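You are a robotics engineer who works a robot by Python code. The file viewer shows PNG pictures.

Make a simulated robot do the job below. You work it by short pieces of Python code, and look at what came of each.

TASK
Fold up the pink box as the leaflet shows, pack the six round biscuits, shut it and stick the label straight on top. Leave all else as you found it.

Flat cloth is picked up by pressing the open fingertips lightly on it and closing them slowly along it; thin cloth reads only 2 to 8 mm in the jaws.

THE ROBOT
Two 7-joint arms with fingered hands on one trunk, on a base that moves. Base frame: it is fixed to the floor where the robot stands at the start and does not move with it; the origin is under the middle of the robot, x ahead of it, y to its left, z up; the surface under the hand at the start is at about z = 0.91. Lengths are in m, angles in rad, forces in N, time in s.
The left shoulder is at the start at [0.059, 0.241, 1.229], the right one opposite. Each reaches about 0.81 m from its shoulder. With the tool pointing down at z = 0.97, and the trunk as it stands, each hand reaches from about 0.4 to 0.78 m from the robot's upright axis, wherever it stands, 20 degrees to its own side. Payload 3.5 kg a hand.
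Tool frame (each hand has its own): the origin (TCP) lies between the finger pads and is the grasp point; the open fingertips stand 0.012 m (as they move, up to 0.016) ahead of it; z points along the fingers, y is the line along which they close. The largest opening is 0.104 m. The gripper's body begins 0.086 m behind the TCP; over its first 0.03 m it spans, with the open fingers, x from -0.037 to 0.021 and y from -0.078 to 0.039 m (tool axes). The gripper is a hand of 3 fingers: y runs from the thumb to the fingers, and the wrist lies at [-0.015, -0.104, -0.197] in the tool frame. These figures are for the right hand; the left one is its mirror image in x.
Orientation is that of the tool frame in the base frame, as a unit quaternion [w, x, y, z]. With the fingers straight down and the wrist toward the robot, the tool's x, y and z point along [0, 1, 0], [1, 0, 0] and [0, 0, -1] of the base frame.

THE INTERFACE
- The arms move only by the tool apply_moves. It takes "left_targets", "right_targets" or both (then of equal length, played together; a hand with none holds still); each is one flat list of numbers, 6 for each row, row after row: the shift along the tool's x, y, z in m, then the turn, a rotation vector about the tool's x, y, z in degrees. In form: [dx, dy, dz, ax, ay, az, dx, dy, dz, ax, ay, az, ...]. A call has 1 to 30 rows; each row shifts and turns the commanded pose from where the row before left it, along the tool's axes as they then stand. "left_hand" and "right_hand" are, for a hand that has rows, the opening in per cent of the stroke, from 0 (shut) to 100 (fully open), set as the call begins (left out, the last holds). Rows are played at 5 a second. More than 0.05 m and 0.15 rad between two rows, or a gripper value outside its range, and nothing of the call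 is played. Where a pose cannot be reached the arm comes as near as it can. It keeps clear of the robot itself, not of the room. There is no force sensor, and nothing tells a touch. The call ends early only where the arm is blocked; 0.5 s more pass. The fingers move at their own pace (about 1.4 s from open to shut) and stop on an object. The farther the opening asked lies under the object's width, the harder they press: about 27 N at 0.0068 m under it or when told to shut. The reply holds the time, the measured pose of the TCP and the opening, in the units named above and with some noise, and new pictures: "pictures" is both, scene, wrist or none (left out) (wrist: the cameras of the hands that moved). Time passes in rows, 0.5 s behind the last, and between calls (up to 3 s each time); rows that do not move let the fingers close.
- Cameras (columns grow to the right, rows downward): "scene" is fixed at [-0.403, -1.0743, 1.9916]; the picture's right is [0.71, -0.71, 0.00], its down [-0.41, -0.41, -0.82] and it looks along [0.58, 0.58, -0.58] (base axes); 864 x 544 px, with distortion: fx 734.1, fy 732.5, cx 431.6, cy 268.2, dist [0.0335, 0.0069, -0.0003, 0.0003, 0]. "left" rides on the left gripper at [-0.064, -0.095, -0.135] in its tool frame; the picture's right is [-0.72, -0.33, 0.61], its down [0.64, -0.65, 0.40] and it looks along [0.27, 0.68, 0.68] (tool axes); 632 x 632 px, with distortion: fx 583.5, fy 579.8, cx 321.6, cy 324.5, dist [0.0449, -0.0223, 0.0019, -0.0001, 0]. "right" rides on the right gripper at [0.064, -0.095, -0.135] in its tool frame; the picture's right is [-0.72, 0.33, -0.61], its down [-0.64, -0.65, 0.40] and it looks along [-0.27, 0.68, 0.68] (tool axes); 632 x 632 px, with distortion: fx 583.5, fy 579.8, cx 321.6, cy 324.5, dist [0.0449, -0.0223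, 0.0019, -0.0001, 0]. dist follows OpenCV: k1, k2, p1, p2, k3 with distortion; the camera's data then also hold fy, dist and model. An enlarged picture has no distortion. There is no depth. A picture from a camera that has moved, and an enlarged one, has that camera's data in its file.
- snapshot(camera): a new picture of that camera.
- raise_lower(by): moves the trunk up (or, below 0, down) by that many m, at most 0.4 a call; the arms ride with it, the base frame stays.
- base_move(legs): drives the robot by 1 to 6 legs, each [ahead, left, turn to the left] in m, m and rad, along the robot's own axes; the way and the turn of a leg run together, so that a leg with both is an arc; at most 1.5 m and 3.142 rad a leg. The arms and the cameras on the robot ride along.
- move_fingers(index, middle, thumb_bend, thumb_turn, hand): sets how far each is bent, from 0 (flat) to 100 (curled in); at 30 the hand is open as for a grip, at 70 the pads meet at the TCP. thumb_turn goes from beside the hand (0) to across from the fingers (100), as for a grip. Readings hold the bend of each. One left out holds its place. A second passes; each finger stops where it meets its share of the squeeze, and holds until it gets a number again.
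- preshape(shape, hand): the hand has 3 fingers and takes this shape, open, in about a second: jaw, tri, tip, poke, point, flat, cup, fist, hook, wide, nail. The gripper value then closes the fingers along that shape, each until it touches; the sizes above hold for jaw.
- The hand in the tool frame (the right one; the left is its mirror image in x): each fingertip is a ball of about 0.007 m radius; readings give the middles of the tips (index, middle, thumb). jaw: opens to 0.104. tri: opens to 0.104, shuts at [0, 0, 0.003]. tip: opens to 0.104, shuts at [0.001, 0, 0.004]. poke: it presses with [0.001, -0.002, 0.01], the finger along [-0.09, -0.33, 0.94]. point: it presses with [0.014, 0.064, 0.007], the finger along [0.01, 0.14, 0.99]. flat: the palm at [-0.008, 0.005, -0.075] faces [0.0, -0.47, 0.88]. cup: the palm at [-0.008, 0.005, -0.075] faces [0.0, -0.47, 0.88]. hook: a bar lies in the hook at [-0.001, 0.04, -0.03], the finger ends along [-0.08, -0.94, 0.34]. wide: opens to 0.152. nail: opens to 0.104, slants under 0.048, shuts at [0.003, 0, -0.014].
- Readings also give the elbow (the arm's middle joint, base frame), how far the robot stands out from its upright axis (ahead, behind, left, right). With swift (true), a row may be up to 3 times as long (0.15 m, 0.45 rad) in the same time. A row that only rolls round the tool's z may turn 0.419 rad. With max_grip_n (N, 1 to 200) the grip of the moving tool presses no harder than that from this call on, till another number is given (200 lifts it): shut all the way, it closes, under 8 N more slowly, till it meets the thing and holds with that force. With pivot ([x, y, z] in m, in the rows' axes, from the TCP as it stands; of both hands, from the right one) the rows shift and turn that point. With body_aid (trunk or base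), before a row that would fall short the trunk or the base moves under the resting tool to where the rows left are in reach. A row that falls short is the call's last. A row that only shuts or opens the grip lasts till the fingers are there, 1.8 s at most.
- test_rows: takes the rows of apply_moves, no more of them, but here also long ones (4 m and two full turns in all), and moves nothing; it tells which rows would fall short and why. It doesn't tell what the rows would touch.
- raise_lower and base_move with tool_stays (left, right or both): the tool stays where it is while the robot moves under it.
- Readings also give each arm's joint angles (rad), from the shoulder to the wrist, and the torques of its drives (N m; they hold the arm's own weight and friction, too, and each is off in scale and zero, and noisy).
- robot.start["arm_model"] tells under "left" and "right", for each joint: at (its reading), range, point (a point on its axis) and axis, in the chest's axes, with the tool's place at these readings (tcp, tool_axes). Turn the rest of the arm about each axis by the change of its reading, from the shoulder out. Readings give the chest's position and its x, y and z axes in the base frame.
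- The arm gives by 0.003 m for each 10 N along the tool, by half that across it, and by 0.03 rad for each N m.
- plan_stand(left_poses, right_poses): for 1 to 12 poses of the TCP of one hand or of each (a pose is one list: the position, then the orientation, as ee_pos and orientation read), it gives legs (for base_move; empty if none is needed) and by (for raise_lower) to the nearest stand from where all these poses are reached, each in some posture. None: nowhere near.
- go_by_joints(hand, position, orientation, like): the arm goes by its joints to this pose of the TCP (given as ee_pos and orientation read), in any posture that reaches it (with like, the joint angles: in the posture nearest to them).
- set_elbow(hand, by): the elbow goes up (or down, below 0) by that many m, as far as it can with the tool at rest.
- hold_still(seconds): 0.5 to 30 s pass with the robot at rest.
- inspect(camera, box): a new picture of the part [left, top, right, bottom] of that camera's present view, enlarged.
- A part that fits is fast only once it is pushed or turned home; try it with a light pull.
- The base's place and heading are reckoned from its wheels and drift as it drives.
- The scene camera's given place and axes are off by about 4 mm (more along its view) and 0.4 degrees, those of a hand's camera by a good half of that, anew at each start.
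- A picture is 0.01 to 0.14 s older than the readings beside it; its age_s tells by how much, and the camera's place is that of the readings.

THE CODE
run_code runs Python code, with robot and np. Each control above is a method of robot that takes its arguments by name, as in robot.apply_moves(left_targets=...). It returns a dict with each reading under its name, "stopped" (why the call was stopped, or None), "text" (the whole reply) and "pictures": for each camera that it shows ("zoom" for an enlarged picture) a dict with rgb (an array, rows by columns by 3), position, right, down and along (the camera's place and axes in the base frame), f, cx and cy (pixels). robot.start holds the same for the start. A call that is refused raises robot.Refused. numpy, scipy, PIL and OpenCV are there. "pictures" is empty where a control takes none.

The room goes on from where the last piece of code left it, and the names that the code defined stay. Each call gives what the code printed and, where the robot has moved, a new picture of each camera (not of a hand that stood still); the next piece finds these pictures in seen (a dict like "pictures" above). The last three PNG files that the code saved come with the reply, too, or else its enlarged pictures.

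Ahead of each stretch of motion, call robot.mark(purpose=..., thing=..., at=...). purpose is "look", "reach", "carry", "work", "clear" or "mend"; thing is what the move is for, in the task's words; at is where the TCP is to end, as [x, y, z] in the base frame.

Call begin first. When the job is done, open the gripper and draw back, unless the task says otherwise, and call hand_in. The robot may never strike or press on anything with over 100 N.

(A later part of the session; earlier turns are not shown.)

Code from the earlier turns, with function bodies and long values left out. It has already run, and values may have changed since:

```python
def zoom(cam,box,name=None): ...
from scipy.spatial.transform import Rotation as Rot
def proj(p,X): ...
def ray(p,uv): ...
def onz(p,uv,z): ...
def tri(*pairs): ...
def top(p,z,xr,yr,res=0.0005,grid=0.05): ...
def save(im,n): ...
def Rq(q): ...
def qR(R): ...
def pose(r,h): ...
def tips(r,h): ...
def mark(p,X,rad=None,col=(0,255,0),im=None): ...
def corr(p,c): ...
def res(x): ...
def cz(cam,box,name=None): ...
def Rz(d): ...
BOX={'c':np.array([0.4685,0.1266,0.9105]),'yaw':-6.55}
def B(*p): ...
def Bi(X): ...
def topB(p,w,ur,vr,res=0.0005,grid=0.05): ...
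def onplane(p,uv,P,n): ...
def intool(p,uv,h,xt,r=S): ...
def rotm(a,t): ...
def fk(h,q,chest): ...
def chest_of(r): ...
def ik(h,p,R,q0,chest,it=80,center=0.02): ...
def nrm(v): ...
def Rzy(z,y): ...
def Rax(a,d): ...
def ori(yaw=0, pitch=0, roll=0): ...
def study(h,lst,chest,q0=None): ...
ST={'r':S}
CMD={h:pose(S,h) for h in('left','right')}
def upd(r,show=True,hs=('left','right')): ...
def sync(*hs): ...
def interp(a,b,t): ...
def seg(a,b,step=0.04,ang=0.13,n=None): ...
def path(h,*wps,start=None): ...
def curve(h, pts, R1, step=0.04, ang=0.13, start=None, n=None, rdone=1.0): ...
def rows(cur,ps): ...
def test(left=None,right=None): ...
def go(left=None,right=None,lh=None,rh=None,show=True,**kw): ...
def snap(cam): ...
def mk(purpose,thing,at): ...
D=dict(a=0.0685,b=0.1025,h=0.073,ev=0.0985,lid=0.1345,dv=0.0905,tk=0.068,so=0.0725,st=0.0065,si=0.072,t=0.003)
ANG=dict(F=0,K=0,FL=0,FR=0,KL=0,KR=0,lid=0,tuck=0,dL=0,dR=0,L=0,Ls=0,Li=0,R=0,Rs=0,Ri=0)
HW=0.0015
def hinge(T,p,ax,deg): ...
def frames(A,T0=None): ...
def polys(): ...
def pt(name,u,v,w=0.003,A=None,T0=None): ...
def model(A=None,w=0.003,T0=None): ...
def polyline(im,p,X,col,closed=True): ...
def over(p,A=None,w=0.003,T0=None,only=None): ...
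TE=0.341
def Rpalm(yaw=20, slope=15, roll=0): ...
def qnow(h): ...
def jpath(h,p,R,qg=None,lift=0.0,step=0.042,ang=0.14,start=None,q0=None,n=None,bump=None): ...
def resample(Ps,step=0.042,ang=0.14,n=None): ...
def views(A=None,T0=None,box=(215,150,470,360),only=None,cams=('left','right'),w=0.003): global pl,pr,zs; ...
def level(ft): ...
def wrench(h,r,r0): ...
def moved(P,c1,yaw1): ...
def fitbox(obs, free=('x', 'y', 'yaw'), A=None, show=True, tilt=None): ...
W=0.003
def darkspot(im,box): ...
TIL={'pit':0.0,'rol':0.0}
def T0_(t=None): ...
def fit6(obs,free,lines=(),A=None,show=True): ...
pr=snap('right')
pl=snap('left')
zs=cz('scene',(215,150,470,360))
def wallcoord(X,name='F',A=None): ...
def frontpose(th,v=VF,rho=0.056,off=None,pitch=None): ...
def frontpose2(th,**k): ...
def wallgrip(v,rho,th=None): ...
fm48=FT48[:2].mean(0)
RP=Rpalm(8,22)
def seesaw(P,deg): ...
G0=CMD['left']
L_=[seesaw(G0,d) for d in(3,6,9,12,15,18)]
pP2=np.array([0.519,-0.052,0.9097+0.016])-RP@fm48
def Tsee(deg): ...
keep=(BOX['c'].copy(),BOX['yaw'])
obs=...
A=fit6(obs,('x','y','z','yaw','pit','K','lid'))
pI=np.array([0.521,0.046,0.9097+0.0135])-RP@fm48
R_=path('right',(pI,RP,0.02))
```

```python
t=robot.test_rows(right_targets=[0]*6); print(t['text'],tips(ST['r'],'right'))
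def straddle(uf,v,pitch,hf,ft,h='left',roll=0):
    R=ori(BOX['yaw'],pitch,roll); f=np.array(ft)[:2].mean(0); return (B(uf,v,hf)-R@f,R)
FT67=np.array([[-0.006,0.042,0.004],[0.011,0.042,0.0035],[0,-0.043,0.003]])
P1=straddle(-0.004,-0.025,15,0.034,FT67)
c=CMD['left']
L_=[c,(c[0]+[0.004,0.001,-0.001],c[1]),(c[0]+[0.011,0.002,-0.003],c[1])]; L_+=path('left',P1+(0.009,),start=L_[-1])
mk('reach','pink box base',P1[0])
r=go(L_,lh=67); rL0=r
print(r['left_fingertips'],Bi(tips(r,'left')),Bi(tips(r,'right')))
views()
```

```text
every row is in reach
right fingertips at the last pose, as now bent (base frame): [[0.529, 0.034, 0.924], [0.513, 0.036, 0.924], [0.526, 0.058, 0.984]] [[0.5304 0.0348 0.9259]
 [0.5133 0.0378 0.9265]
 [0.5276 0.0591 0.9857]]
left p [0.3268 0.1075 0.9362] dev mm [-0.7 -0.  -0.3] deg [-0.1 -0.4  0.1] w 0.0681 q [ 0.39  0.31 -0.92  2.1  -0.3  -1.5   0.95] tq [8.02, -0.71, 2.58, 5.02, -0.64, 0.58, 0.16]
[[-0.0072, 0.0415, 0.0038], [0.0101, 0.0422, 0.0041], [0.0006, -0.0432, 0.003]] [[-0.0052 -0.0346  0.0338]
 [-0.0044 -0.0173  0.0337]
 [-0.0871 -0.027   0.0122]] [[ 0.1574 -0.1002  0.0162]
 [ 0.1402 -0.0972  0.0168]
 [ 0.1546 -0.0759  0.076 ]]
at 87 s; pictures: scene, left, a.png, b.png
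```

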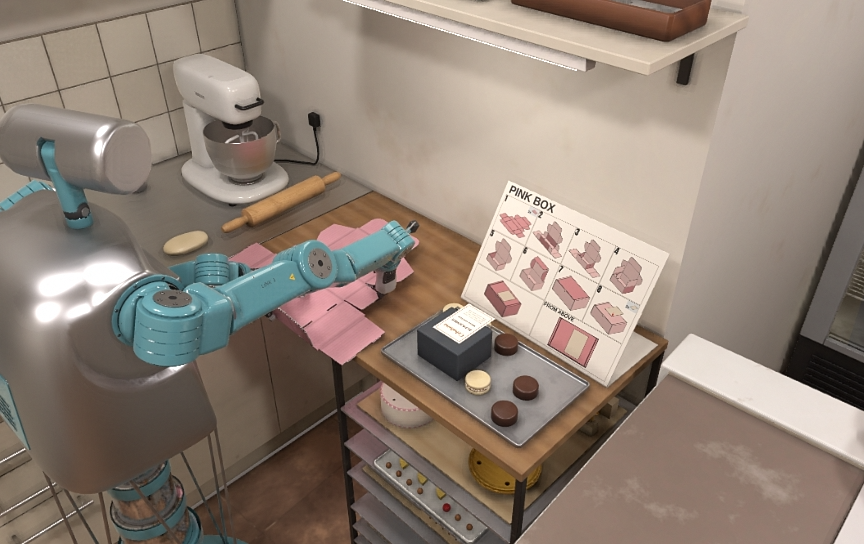

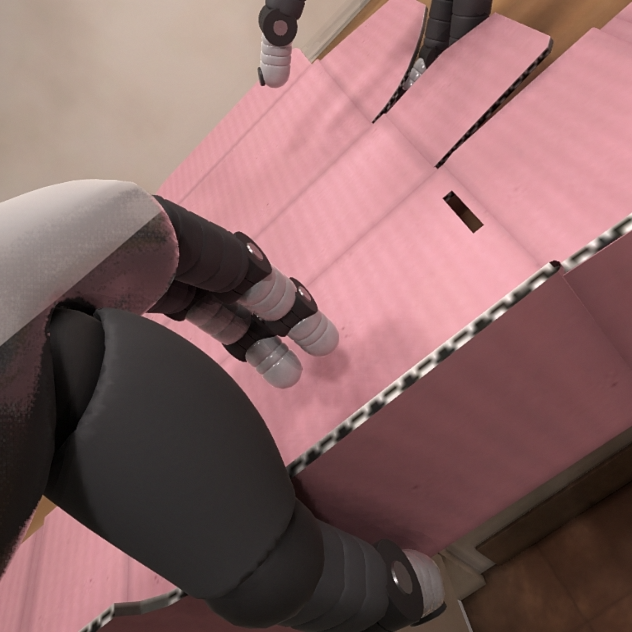

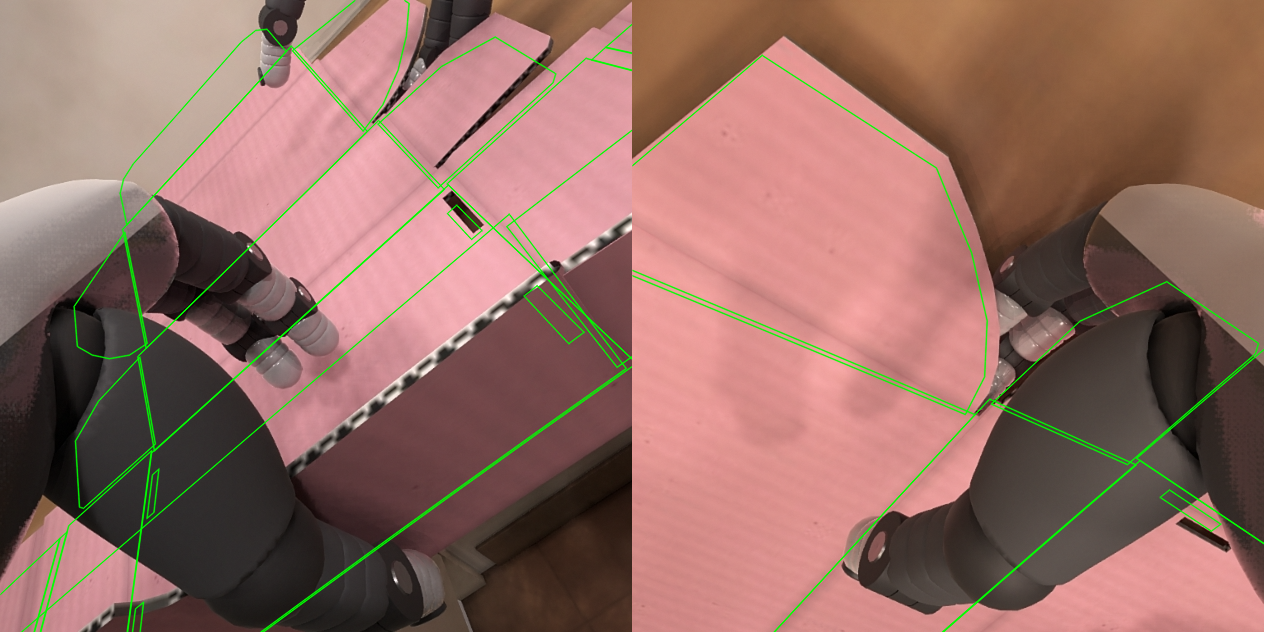

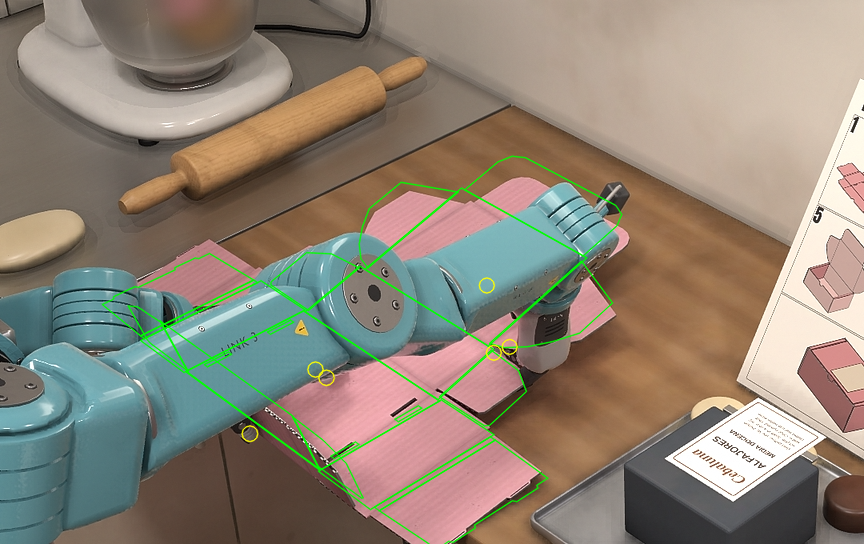

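```python
import re,ast
def resync(h):
    t=robot.test_rows(**{h+'_targets':[0]*6})['text']; X=np.array(ast.literal_eval(t[t.index('[['):t.index(']]')+2]))
    R=pose(ST['r'],h)[1]; R=CMD[h][1] if Rot.from_matrix(R@CMD[h][1].T).magnitude()<0.03 else R
    p=(X-np.array(ST['r'][h+'_fingertips'])@R.T).mean(0); print('resync',h,np.round((p-CMD[h][0])*1000,1)); return (p,R)
CMD['right']=resync('right'); resync('left')
ftL=np.array(ST['r']['left_fingertips'])
P2=straddle(-0.003,-0.025,15,0.0055,ftL)
mk('work','pink box base',P2[0])
r=go(path('left',(P2[0]+[0,0,0.009],P2[1],0.007),P2+(0.003,)))
print(wrench('left',r,rL0),r['left_fingertips'],Bi(tips(r,'left')),Bi(tips(r,'right')))
ANG.update(K=17,lid=-5,F=84)
views()
```

```text
resync right [ -0.3 -11.2   0.5]
resync left [-0.4  0.7 -1.4]
left p [0.33   0.1092 0.9149] dev mm [1.4 0.6 6.7] deg [ 0.2 -1.5  0.2] w 0.0606 q [ 0.35  0.32 -0.93  2.04 -0.35 -1.41  0.98] tq [1.64, 0.96, -0.44, 1.44, 1.46, -0.74, 0.01]
[ -4.3911  -0.516  -11.578 ] [[-0.0059, 0.0393, 0.0038], [0.0113, 0.0399, 0.0031], [0.0004, -0.0346, 0.0028]] [[-0.0042 -0.0316  0.0127]
 [-0.0039 -0.0144  0.0136]
 [-0.0754 -0.0255 -0.0073]] [[ 0.1573 -0.1003  0.0162]
 [ 0.1402 -0.0973  0.0168]
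 [ 0.1545 -0.076   0.076 ]]
at 89 s; pictures: scene, left, a.png, b.png
```

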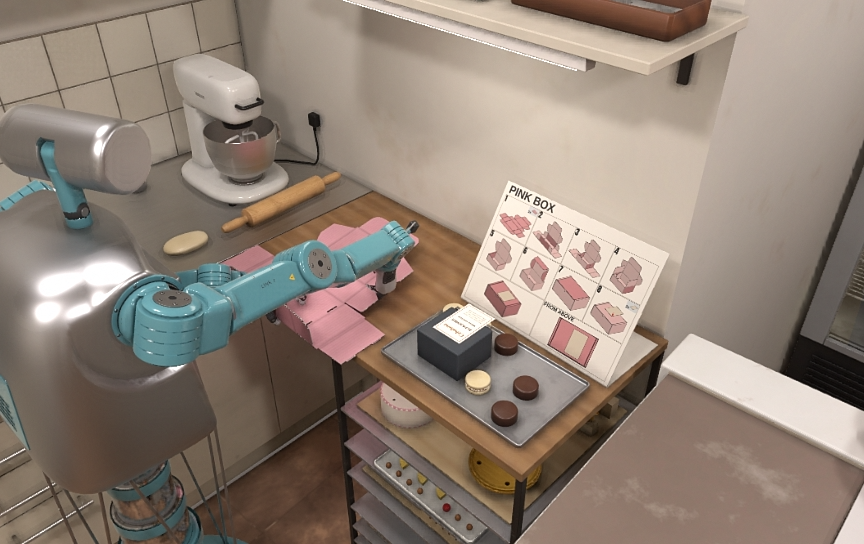

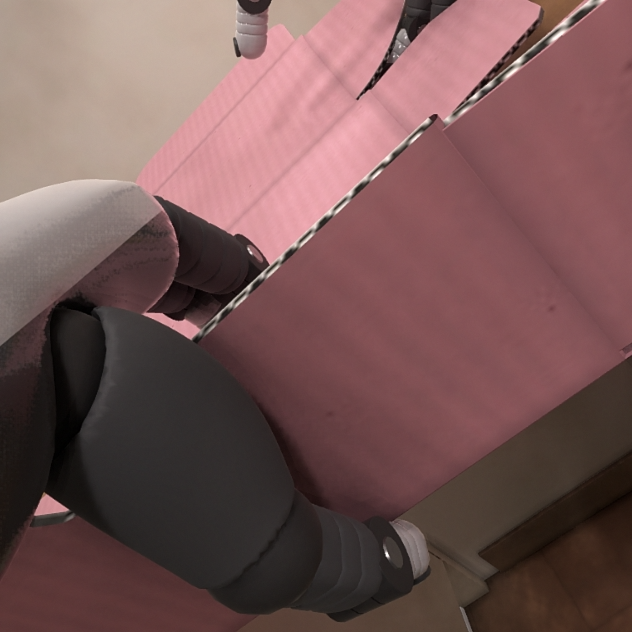

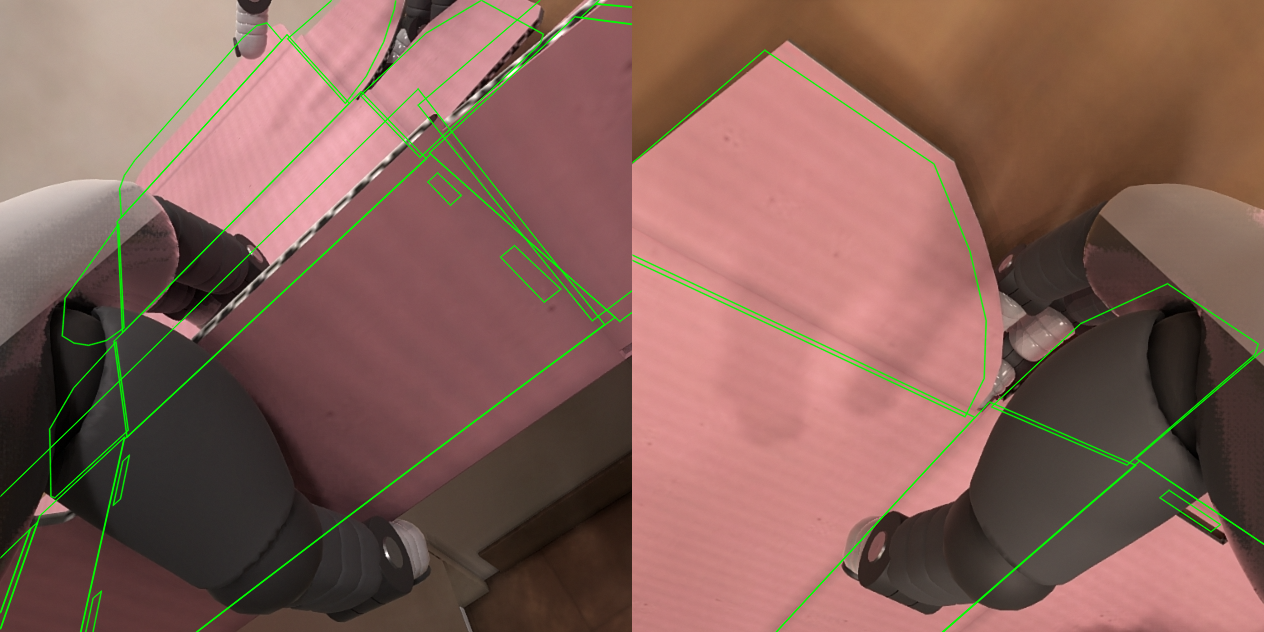

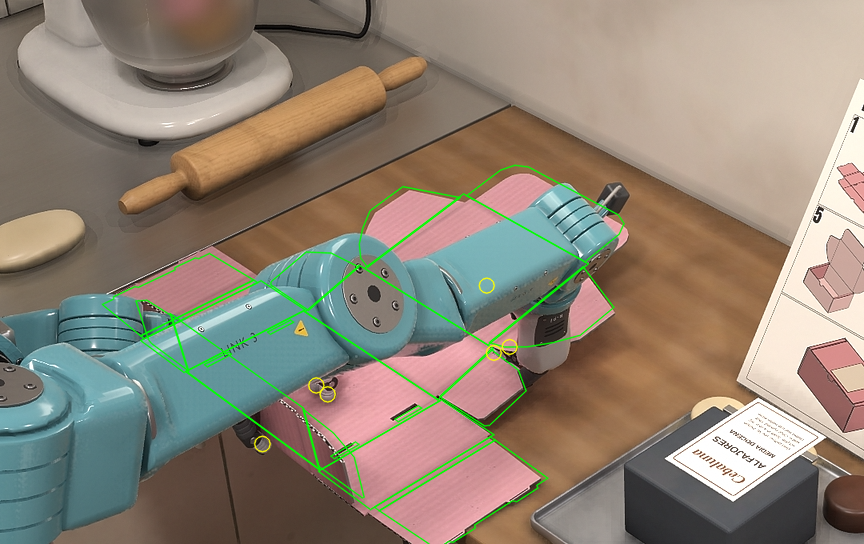

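```python
keep=(BOX['c'].copy(),BOX['yaw'])
obs=[(zs,'Li',(.063,.2535,W),(213,247)),(zs,'Ri',(.063,-.2535,W),(543,472)),(zs,'dL',(.247,.1555,W),(407,199)),(zs,'base',(.05,-.0965,W),(417,404)),(zs,'base',(.0225,-.0965,W),(392,417)),
     (zs,'base',(-.0225,-.0965,W),(356,441)),(pl,'lid',(.1445,-.0905,W),(357,99)),(pr,'dR',(.202,-.1555,W),(322,163)),(pr,'dR',(.247,-.1555,W),(155,41)),(pr,'base',(.0225,-.094,W),(591,544)),
     (pl,'F',(-.143,-.1,W),(433,114)),(pl,'F',(-.072,-.0985,0),(622,350))]
lines=[(pl,'F',(-.143,0,W),(-.143,-.1,W),(200,332)),(pl,'base',(-.0695,0,0),(-.0695,-.1,0),(430,493))]
A=fit6(obs,('x','y','z','yaw','pit','rol','F','K','lid'),lines)
print(pt('base',TE-BOX['c'][0],0,0,A,T0_()))
P,R=pose(ST['r'],'left'); print((pt('F',-.143,-.025,0.0015,A,T0_())-P)@R)
views(A,T0_())
```

```text
c [0.3707 0.1341 0.9121] yaw -0.86 {'pit': -5.5, 'rol': -0.7} {'F': 86.9, 'K': 1.7, 'lid': 0.3} res mm [3.2 0.5 2.8 1.8 1.  3.3 2.8 3.2 1.9 1.  0.4 1.6 0.5 0.1]
[0.3411 0.1345 0.9093]
[ 0.0024 -0.0187 -0.0745]
at 89 s; pictures: a.png, b.png
```

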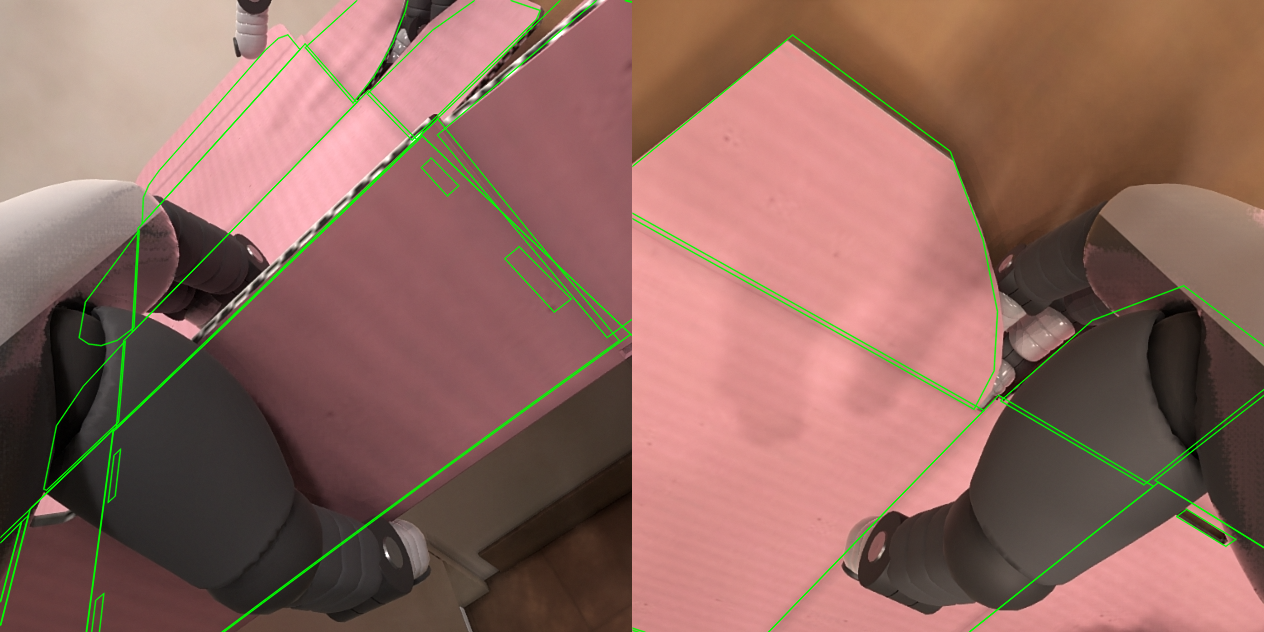

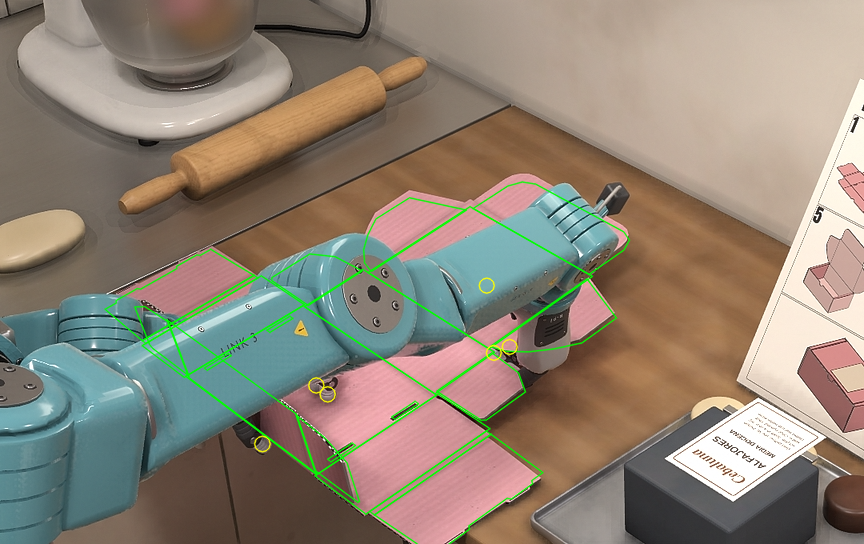

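```python
BOX['c']=np.array([0.371,0.134,0.9097]);BOX['yaw']=-0.8; TIL.update(pit=0,rol=0)
f=ftL[:2].mean(0); tipw=CMD['left'][0]+CMD['left'][1]@f
L_=[(tipw+[0,0,dz]-ori(0,p_)@f,ori(0,p_)) for p_,dz in((11,0.002),(7,0.002),(3,0.001),(-1,0))]
mk('mend','pink box base',L_[-1][0])
r=go(L_)
print(wrench('left',r,rL0),r['left_fingertips'],Bi(tips(r,'left')),Bi(tips(r,'right')))
ANG.update(K=15,lid=-3,F=88)
views()
```

```text
left p [0.3305 0.1082 0.9251] dev mm [ 2.3 -0.4  5.2] deg [-0.5 -1.5 -0.2] w 0.0625 q [ 0.48  0.25 -0.82  1.99 -0.01 -1.64  0.84] tq [3.49, -0.41, 0.0, 0.63, 1.38, -1.33, -0.11]
[ -6.9756   0.2481 -11.4455] [[-0.0059, 0.0375, 0.0037], [0.0122, 0.0376, 0.003], [0.0003, -0.0396, 0.0033]] [[-0.0025 -0.0319  0.0121]
 [-0.0026 -0.0138  0.0126]
 [-0.0797 -0.0265  0.0118]] [[ 0.1602 -0.0974  0.0151]
 [ 0.1434 -0.0942  0.0169]
 [ 0.1575 -0.0727  0.0761]]
at 90 s; pictures: scene, left, a.png, b.png
```

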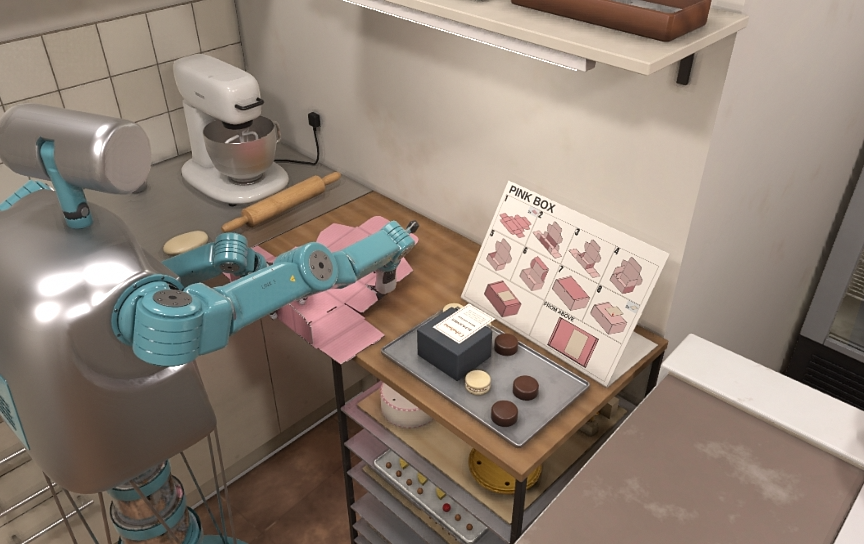

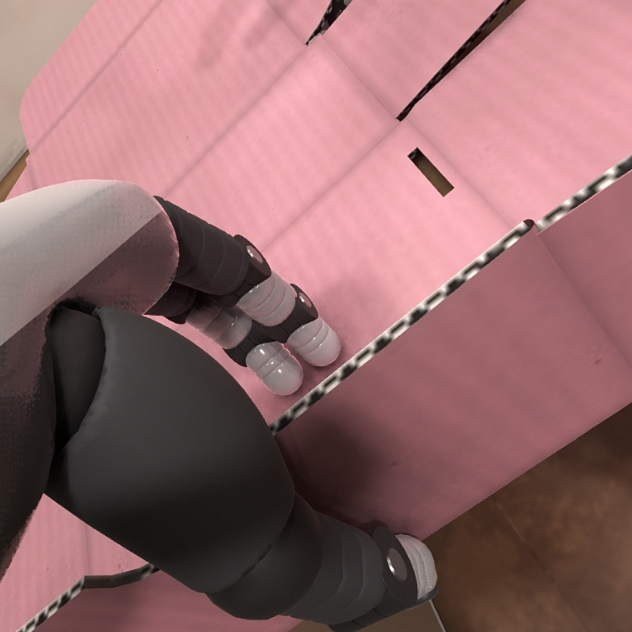

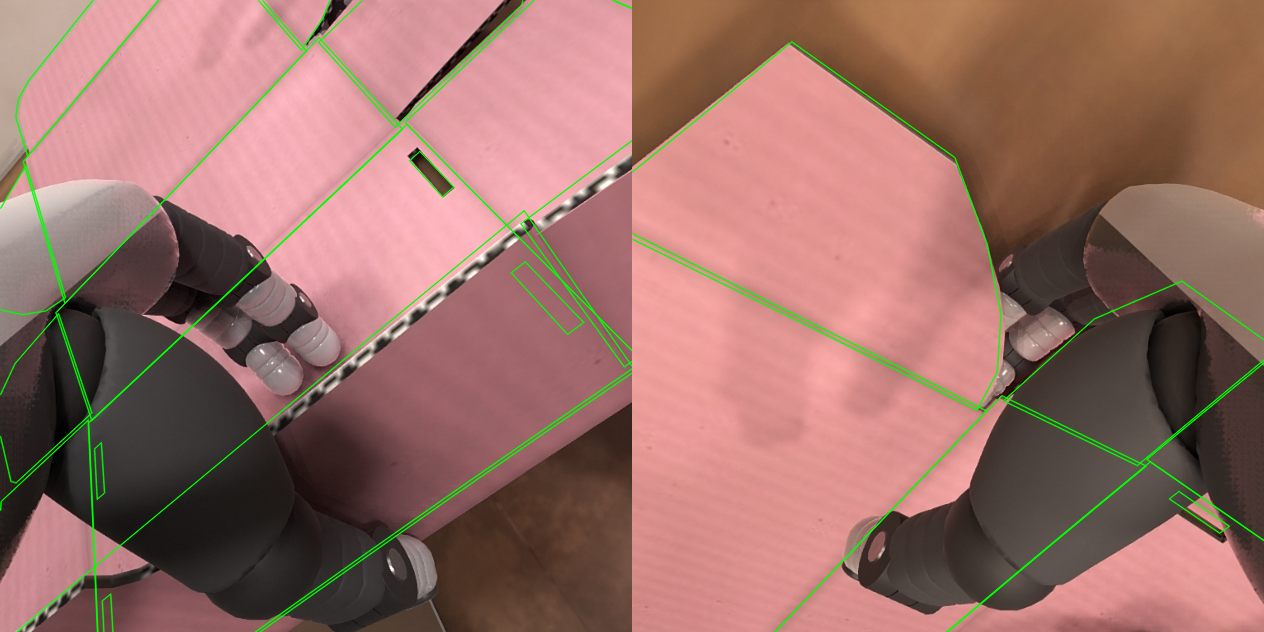

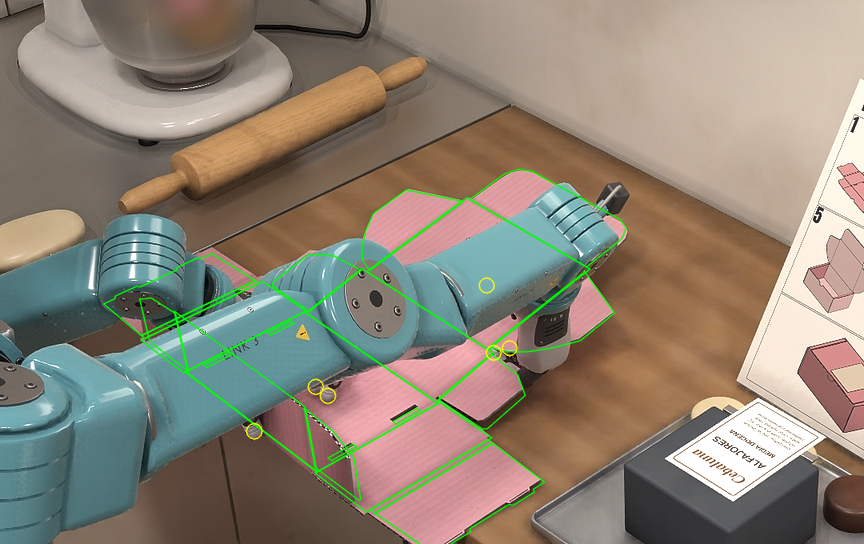

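```python
HM={ # right hand, by opening: joint centres and radii
0.104:dict(i=[(0.010,0.028,-0.076),(0.009,0.042,-0.038),(0.007,0.050,-0.015),(0.006,0.058,0.003)],m=[(-0.012,0.035,-0.081),(-0.014,0.061,-0.047),(-0.012,0.065,-0.016),(-0.011,0.059,0.004)],t=[(0,-0.025,-0.095),(0,-0.033,-0.072),(0,-0.040,-0.049),(0,-0.054,-0.021),(0,-0.0595,0.002)]),
0.05:dict(i=[(0.010,0.028,-0.076),(0.009,0.041,-0.038),(0.007,0.041,-0.014),(0.006,0.032,0.004)],m=[(-0.012,0.035,-0.081),(-0.014,0.048,-0.044),(-0.012,0.042,-0.014),(-0.011,0.032,0.003)],t=[(0,-0.025,-0.095),(0,-0.031,-0.072),(0,-0.036,-0.048),(0,-0.041,-0.018),(0,-0.033,0.003)]),
0.0:dict(i=[(0.010,0.028,-0.076),(0.009,0.026,-0.037),(0.007,0.016,-0.014),(0.006,0.007,0.004)],m=[(-0.012,0.035,-0.081),(-0.014,0.034,-0.042),(-0.012,0.019,-0.013),(-0.011,0.007,0.004)],t=[(0,-0.025,-0.095),(0,-0.024,-0.072),(0,-0.022,-0.048),(0,-0.017,-0.019),(0,-0.008,0.003)])}
RAD=dict(i=[.011,.0095,.0085,.007],m=[.011,.0105,.009,.007],t=[.015,.0165,.012,.009,.007])
NM=dict(i=['iMCP','iPIP','iDIP','itip'],m=['mMCP','mPIP','mDIP','mtip'],t=['troot','tbulge','tMP','tIP','ttip'])
def spheres(h,w):
    out=[];ks=[0.0,0.05,0.104]
    for f in 'imt':
        J=np.array([[[np.interp(w,ks,[HM[k][f][j][c] for k in ks]) for c in range(3)] for j in range(len(RAD[f]))]])[0]
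        for j in range(len(J)-1):
            for s_ in(0,.25,.5,.75): out.append((NM[f][j+(s_>0.4)],J[j]+(J[j+1]-J[j])*s_,RAD[f][j]+(RAD[f][j+1]-RAD[f][j])*s_))
        out.append((NM[f][-1],J[-1],RAD[f][-1]))
    for s_ in np.linspace(0,1,6):
        for x in(-0.013,0.009): out.append(('palm',np.array([x,0.025-0.065*s_,-0.085-0.035*s_]),0.014))
    a=np.array([0,0.602,0.7985]); wr=np.array([-0.015,-0.104,-0.197])
    for d,r_,n in((0.085,0.03,'flange'),(0.06,0.04,'flange'),(0.03,0.042,'flange'),(0,0.052,'wrist')): out.append((n,wr+a*d,r_))
    out.append(('cam',np.array([0.066,-0.102,-0.142]),0.021))
    C_=np.array([o[1] for o in out]); C_[:,0]*=(1 if h=='right' else -1)
    return [o[0] for o in out],C_,np.array([o[2] for o in out])
def wsph(h,P,w):
    n,C_,r_=spheres(h,w); return n,P[0]+C_@P[1].T,r_
def polydist(Q,poly):
    poly=np.array(poly); q=Q[:,:2]; d=np.full(len(q),9.0); ins=np.zeros(len(q),bool)
    for a,b in zip(poly,np.roll(poly,-1,0)):
        t=np.clip((q-a)@(b-a)/((b-a)@(b-a)),0,1); d=np.minimum(d,np.linalg.norm(q-a-t[:,None]*(b-a),axis=1))
        if a[1]!=b[1]: ins^=((a[1]>q[:,1])!=(b[1]>q[:,1]))&(q[:,0]<a[0]+(q[:,1]-a[1])*(b[0]-a[0])/(b[1]-a[1]))
    return np.hypot(np.where(ins,0,d),Q[:,2]-0.0015)-0.0015
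def clear(h,P,w,A=None,lim=0.004,skip=(),other=None):
    n,X,r_=wsph(h,P,w); T=frames(A or ANG); Xb=Bi(X); out=[]
    for k,poly in polys().items():
        if k in skip: continue
        d=polydist((Xb-T[k][1])@T[k][0],poly)-r_; i=d.argmin()
        if d[i]<lim: out.append('%s/%s %.0f'%(k,n[i],d[i]*1000))
    d=np.hypot(np.maximum(TE-X[:,0],0),np.maximum(X[:,2]-0.9097,0))-r_; i=d.argmin()
    if d[i]<lim: out.append('table/%s %.0f'%(n[i],d[i]*1000))
    if other:
        n2,X2,r2=wsph(*other); d=np.linalg.norm(X[:,None]-X2[None],axis=2)-r_[:,None]-r2[None]; i,j=np.unravel_index(d.argmin(),d.shape)
        if d[i,j]<0.02: out.append('HANDS %s/%s %.0f'%(n[i],n2[j],d[i,j]*1000))
    return '; '.join(out)
def drawhand(im,p,h,P=None,w=None,col=(255,255,0)):
    n,X,r_=wsph(h,P or pose(ST['r'],h),ST['r'][h+'_grip_width'] if w is None else w)
    for x,rr in zip(X,r_):
        if (x-p['position'])@p['along']>0.03: mark(p,x,rr,col,im)
    return im
def Rwall(phi,slope,yaw,wslope=0):
    R=Rax([1,0,0],-slope)@Rzy([0,1,0],[0,0,-1])
    return Rz(BOX['yaw']-yaw)@Rax([1,0,0],-wslope)@Rax([0,-1,0],phi)@R
MT=np.array(ST['r']['right_fingertips'][1])
def backpose(th,rho=None,v=None,off=0.0085):
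    t=np.radians(th); rho=np.interp(th,[15,45],[0.075,0.066]) if rho is None else rho; v=np.interp(th,[15,45],[-0.095,-0.090]) if v is None else v
    c=B(np.array([D['a'],v,HW])+rho*np.array([np.cos(t),0,np.sin(t)])-off*np.array([-np.sin(t),0,np.cos(t)]))
    R=Rwall(np.interp(th,[15,45,90,135],[0,22,65,105]),np.interp(th,[15,50,135],[22,8,0]),np.interp(th,[15,60,135],[8,6,0]),np.interp(th,[15,60,135],[0,6,18]))
    return (c-R@MT,R)
print(backpose(15)[0],CMD['right'][0])
for th in range(15,136,10):
    A=dict(ANG,K=th,lid=0); print(th,clear('right',backpose(th),0.05,A,other=('left',CMD['left'],0.062)),' || L:',clear('left',pose(ST['r'],'left'),0.062,A,skip=('F','base')))
test(None,[backpose(t) for t in range(20,136,5)])
im=over(zs); drawhand(im,zs,'right'); drawhand(im,zs,'left'); save(im,'a.png')
im=np.ascontiguousarray(pl['rgb']).copy(); drawhand(im,pl,'left'); im2=np.ascontiguousarray(pr['rgb']).copy(); drawhand(im2,pr,'right'); save(np.hstack([im,im2]),'b.png')
```

```text
[0.5252 0.0434 0.9528] [0.5244 0.0431 0.9549]
15 K/mtip 1; lid/mtip 1; KR/mPIP -8; dR/mtip 1; table/mDIP 0  || L: 
25 K/mtip 1; lid/mtip 1; KR/mPIP -9; dR/mtip 2  || L: 
35 K/mtip 1; lid/mtip 1; KR/mPIP -11; dR/mtip 3  || L: 
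45 K/mtip 1; lid/mtip 3; KR/mPIP -9  || L: 
55 K/mtip 1; lid/mtip 3; KR/mPIP -7  || L: 
65 K/mtip 1; lid/mtip 3; KR/mPIP -6  || L: 
75 K/mtip 1; lid/mtip 3; KR/mPIP -3  || L: 
85 K/mtip 1; lid/mtip 3; KR/mPIP 0  || L: 
95 K/mtip 1; lid/mtip 3; KR/mtip 2  || L: 
105 K/mtip 1; lid/mtip 3; KR/mtip 3  || L: 
115 K/mtip 1; lid/mtip 3; KR/mtip 3  || L: 
125 K/mtip 1; lid/mtip 3; KR/mtip 4  || L: lid/mMCP -6
135 K/mtip 1; lid/mtip 3; KR/mtip 4  || L: K/mPIP -4; lid/flange -15; tuck/flange -36
right 24 every row is in reach
right fingertips at the last pose, as now bent (base frame): [[0.395, 0.05, 0.98], [0.398, 0.045, 0.964], [0.333, 0.043, 0.958]]
at 90 s; pictures: scene, a.png, b.png
```

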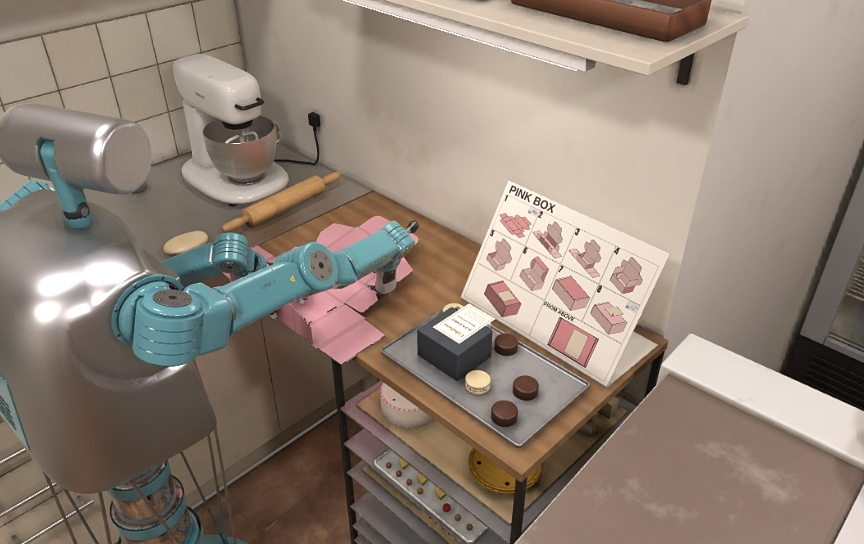

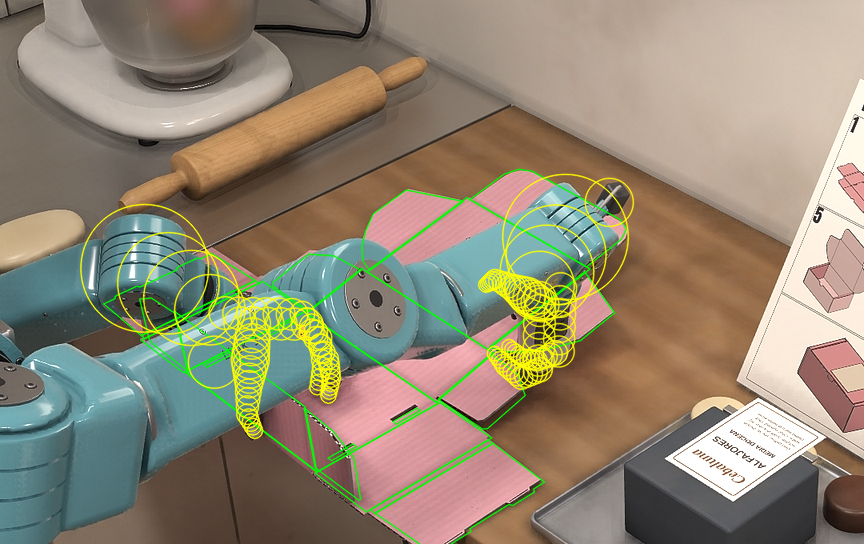

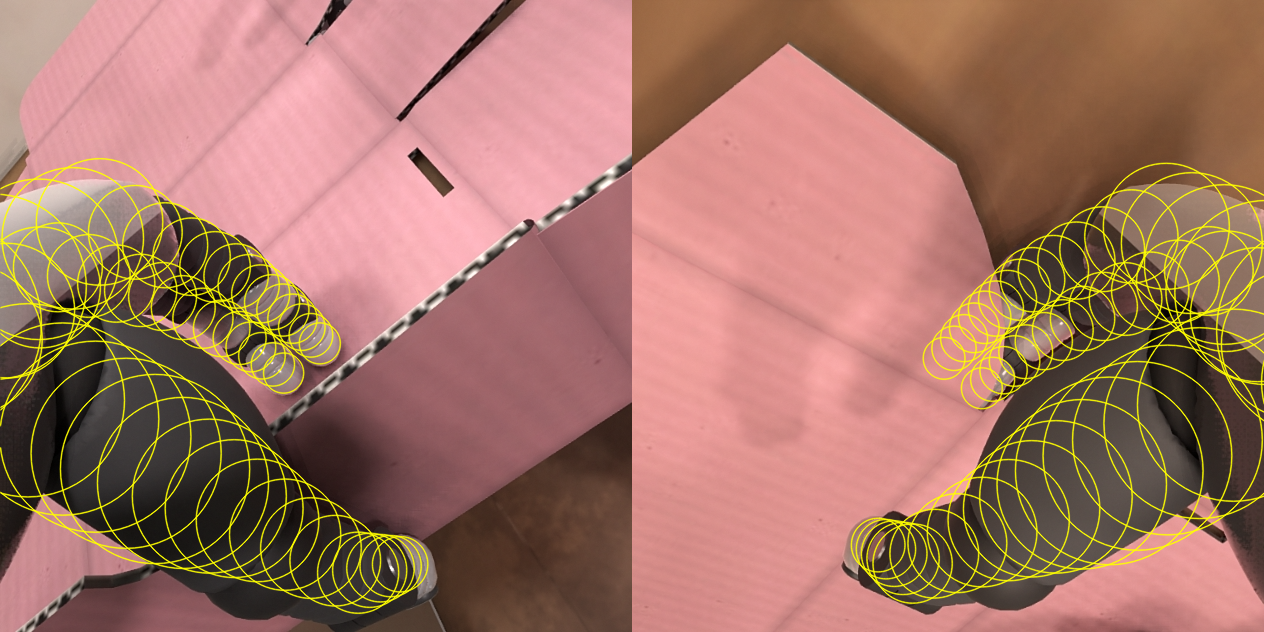

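```python
for w in HM: HM[w]['t'][1]=(0,HM[w]['t'][1][1]+0.002,-0.070)
RAD['t'][1]=0.0185
def bp(th,**k): return backpose(th,v=np.interp(th,[15,50],[-0.095,-0.083]),**k)
R_=[bp(t) for t in range(21,106,6)]
test(None,R_)
mk('work','pink box back wall',bp(135)[0])
r=go(None,R_); upd(r,hs=('left',))
ANG.update(K=100,lid=0,KR=10)
views(box=(215,120,470,360))
```

```text
right 15 every row is in reach
right fingertips at the last pose, as now bent (base frame): [[0.435, 0.055, 0.993], [0.43, 0.051, 0.977], [0.369, 0.062, 0.999]]
right p [0.4001 0.0544 0.995 ] dev mm [-1.1  0.9  0.4] deg [-0.  -0.5 -0.3] w 0.0498 q [ 0.54  0.48 -0.87  1.74  0.52 -0.41  1.72] tq [10.41, 0.1, 2.09, 4.85, 0.06, 0.33, -0.04]
left p [0.3293 0.1082 0.9255] dev mm [ 1.1 -0.4  5.6] deg [-0.4 -0.8  0. ] w 0.0608 q [ 0.49  0.24 -0.81  1.99 -0.   -1.66  0.84] tq [4.09, -0.57, 0.09, 1.2, 0.83, -0.23, -0.03]
at 94 s; pictures: scene, right, a.png, b.png
```

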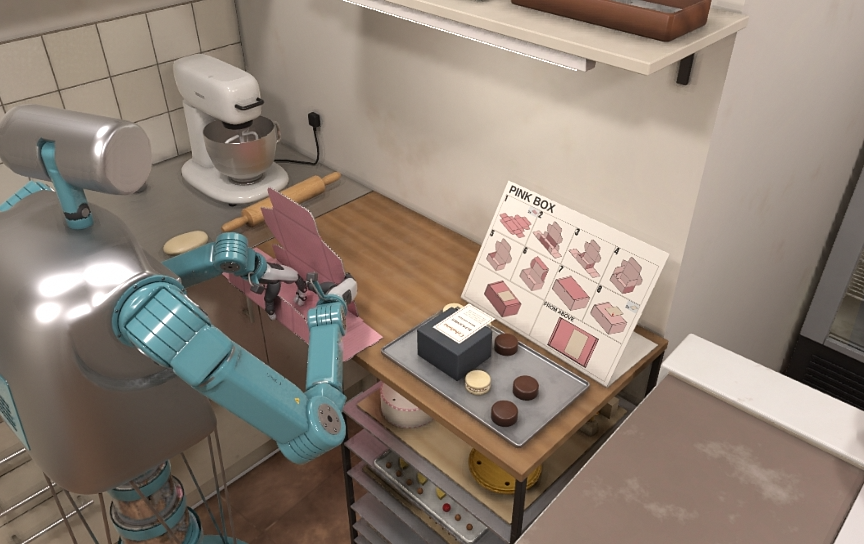

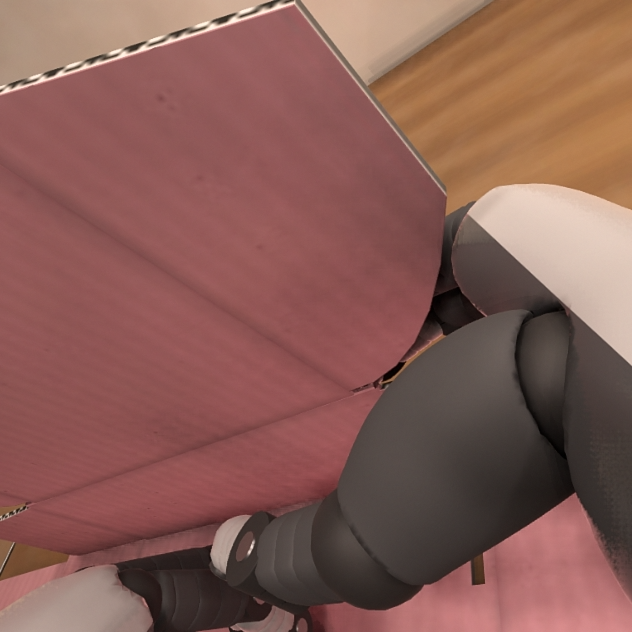

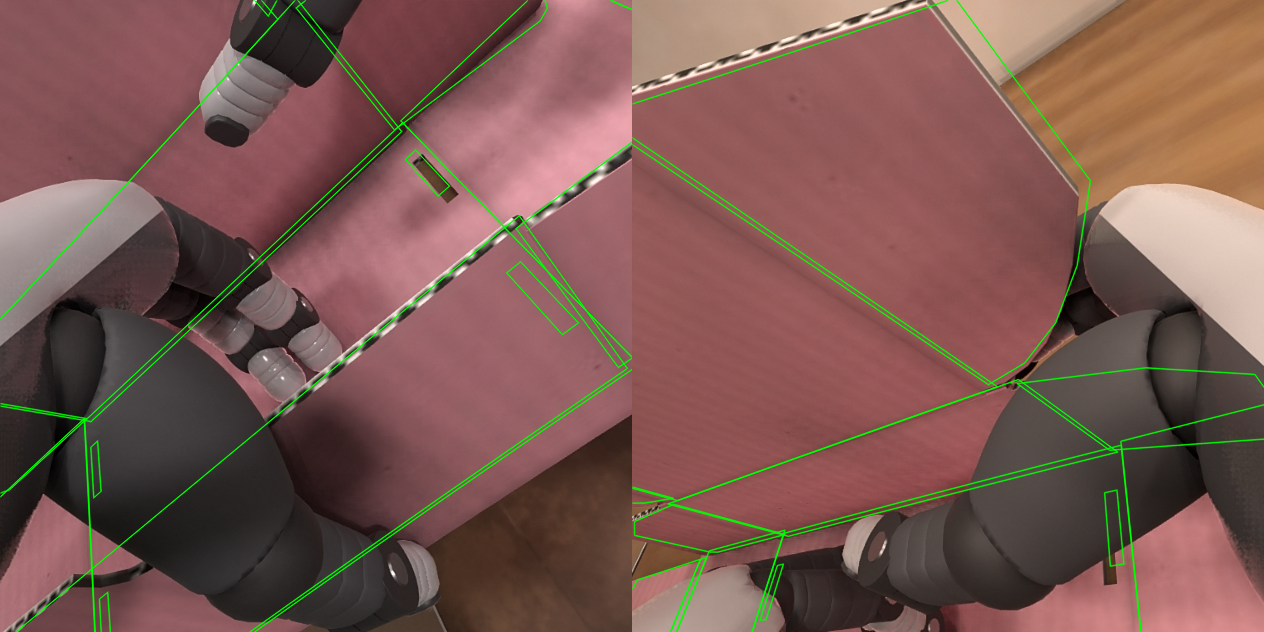

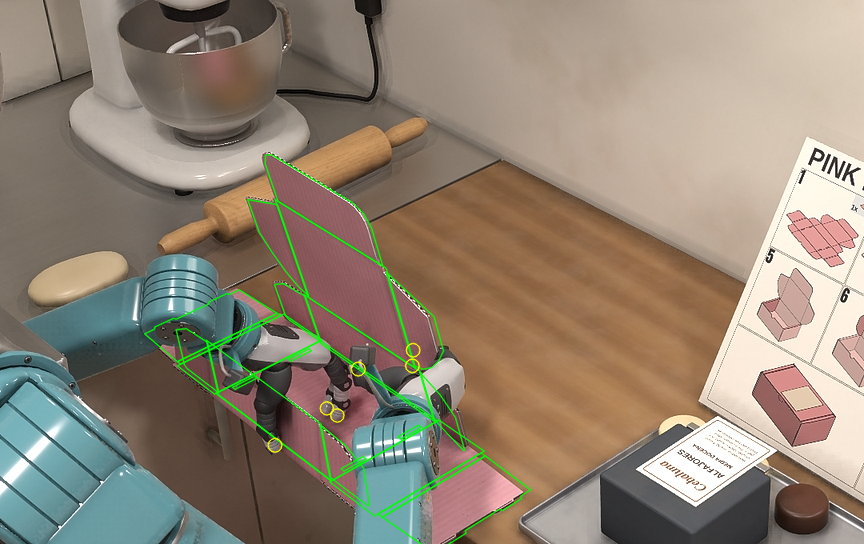

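```python
BOX['c'][0]-=0.003
R_=[bp(t) for t in (112,118,124,129)]
for t in (118,124,129,134): print(clear('right',bp(t),0.05,dict(ANG,K=t-4,KR=0,lid=-10),other=('left',pose(ST['r'],'left'),0.062)))
r=go(None,R_); upd(r,hs=('left',))
ANG.update(K=124,lid=-5,KR=0)
views(box=(215,120,470,360))
```

```text
K/mtip -4; lid/mtip -1; KR/mtip 2; dR/iMCP 1
K/mtip -4; lid/mtip -0; KR/mtip 2; dR/mtip 3
K/mtip -4; lid/mtip -0; KR/mtip 3; dR/mtip 3
K/mtip -4; lid/mtip -0; KR/mtip 3; dR/mtip 4
right p [0.3682 0.0517 0.9744] dev mm [ 0.5  2.  -0.1] deg [ 0.  -0.5 -0.3] w 0.0506 q [ 0.56  0.58 -1.04  1.68  0.44 -0.03  1.52] tq [9.71, 1.71, 1.79, 3.55, -0.01, 0.24, -0.14]
left p [0.3293 0.1082 0.9255] dev mm [ 1.1 -0.4  5.6] deg [-0.3 -0.8  0. ] w 0.0608 q [ 0.49  0.24 -0.81  1.99 -0.   -1.66  0.84] tq [4.3, -0.22, 0.0, 1.31, 0.81, -0.26, 0.02]
at 95 s; pictures: scene, right, a.png, b.png
```

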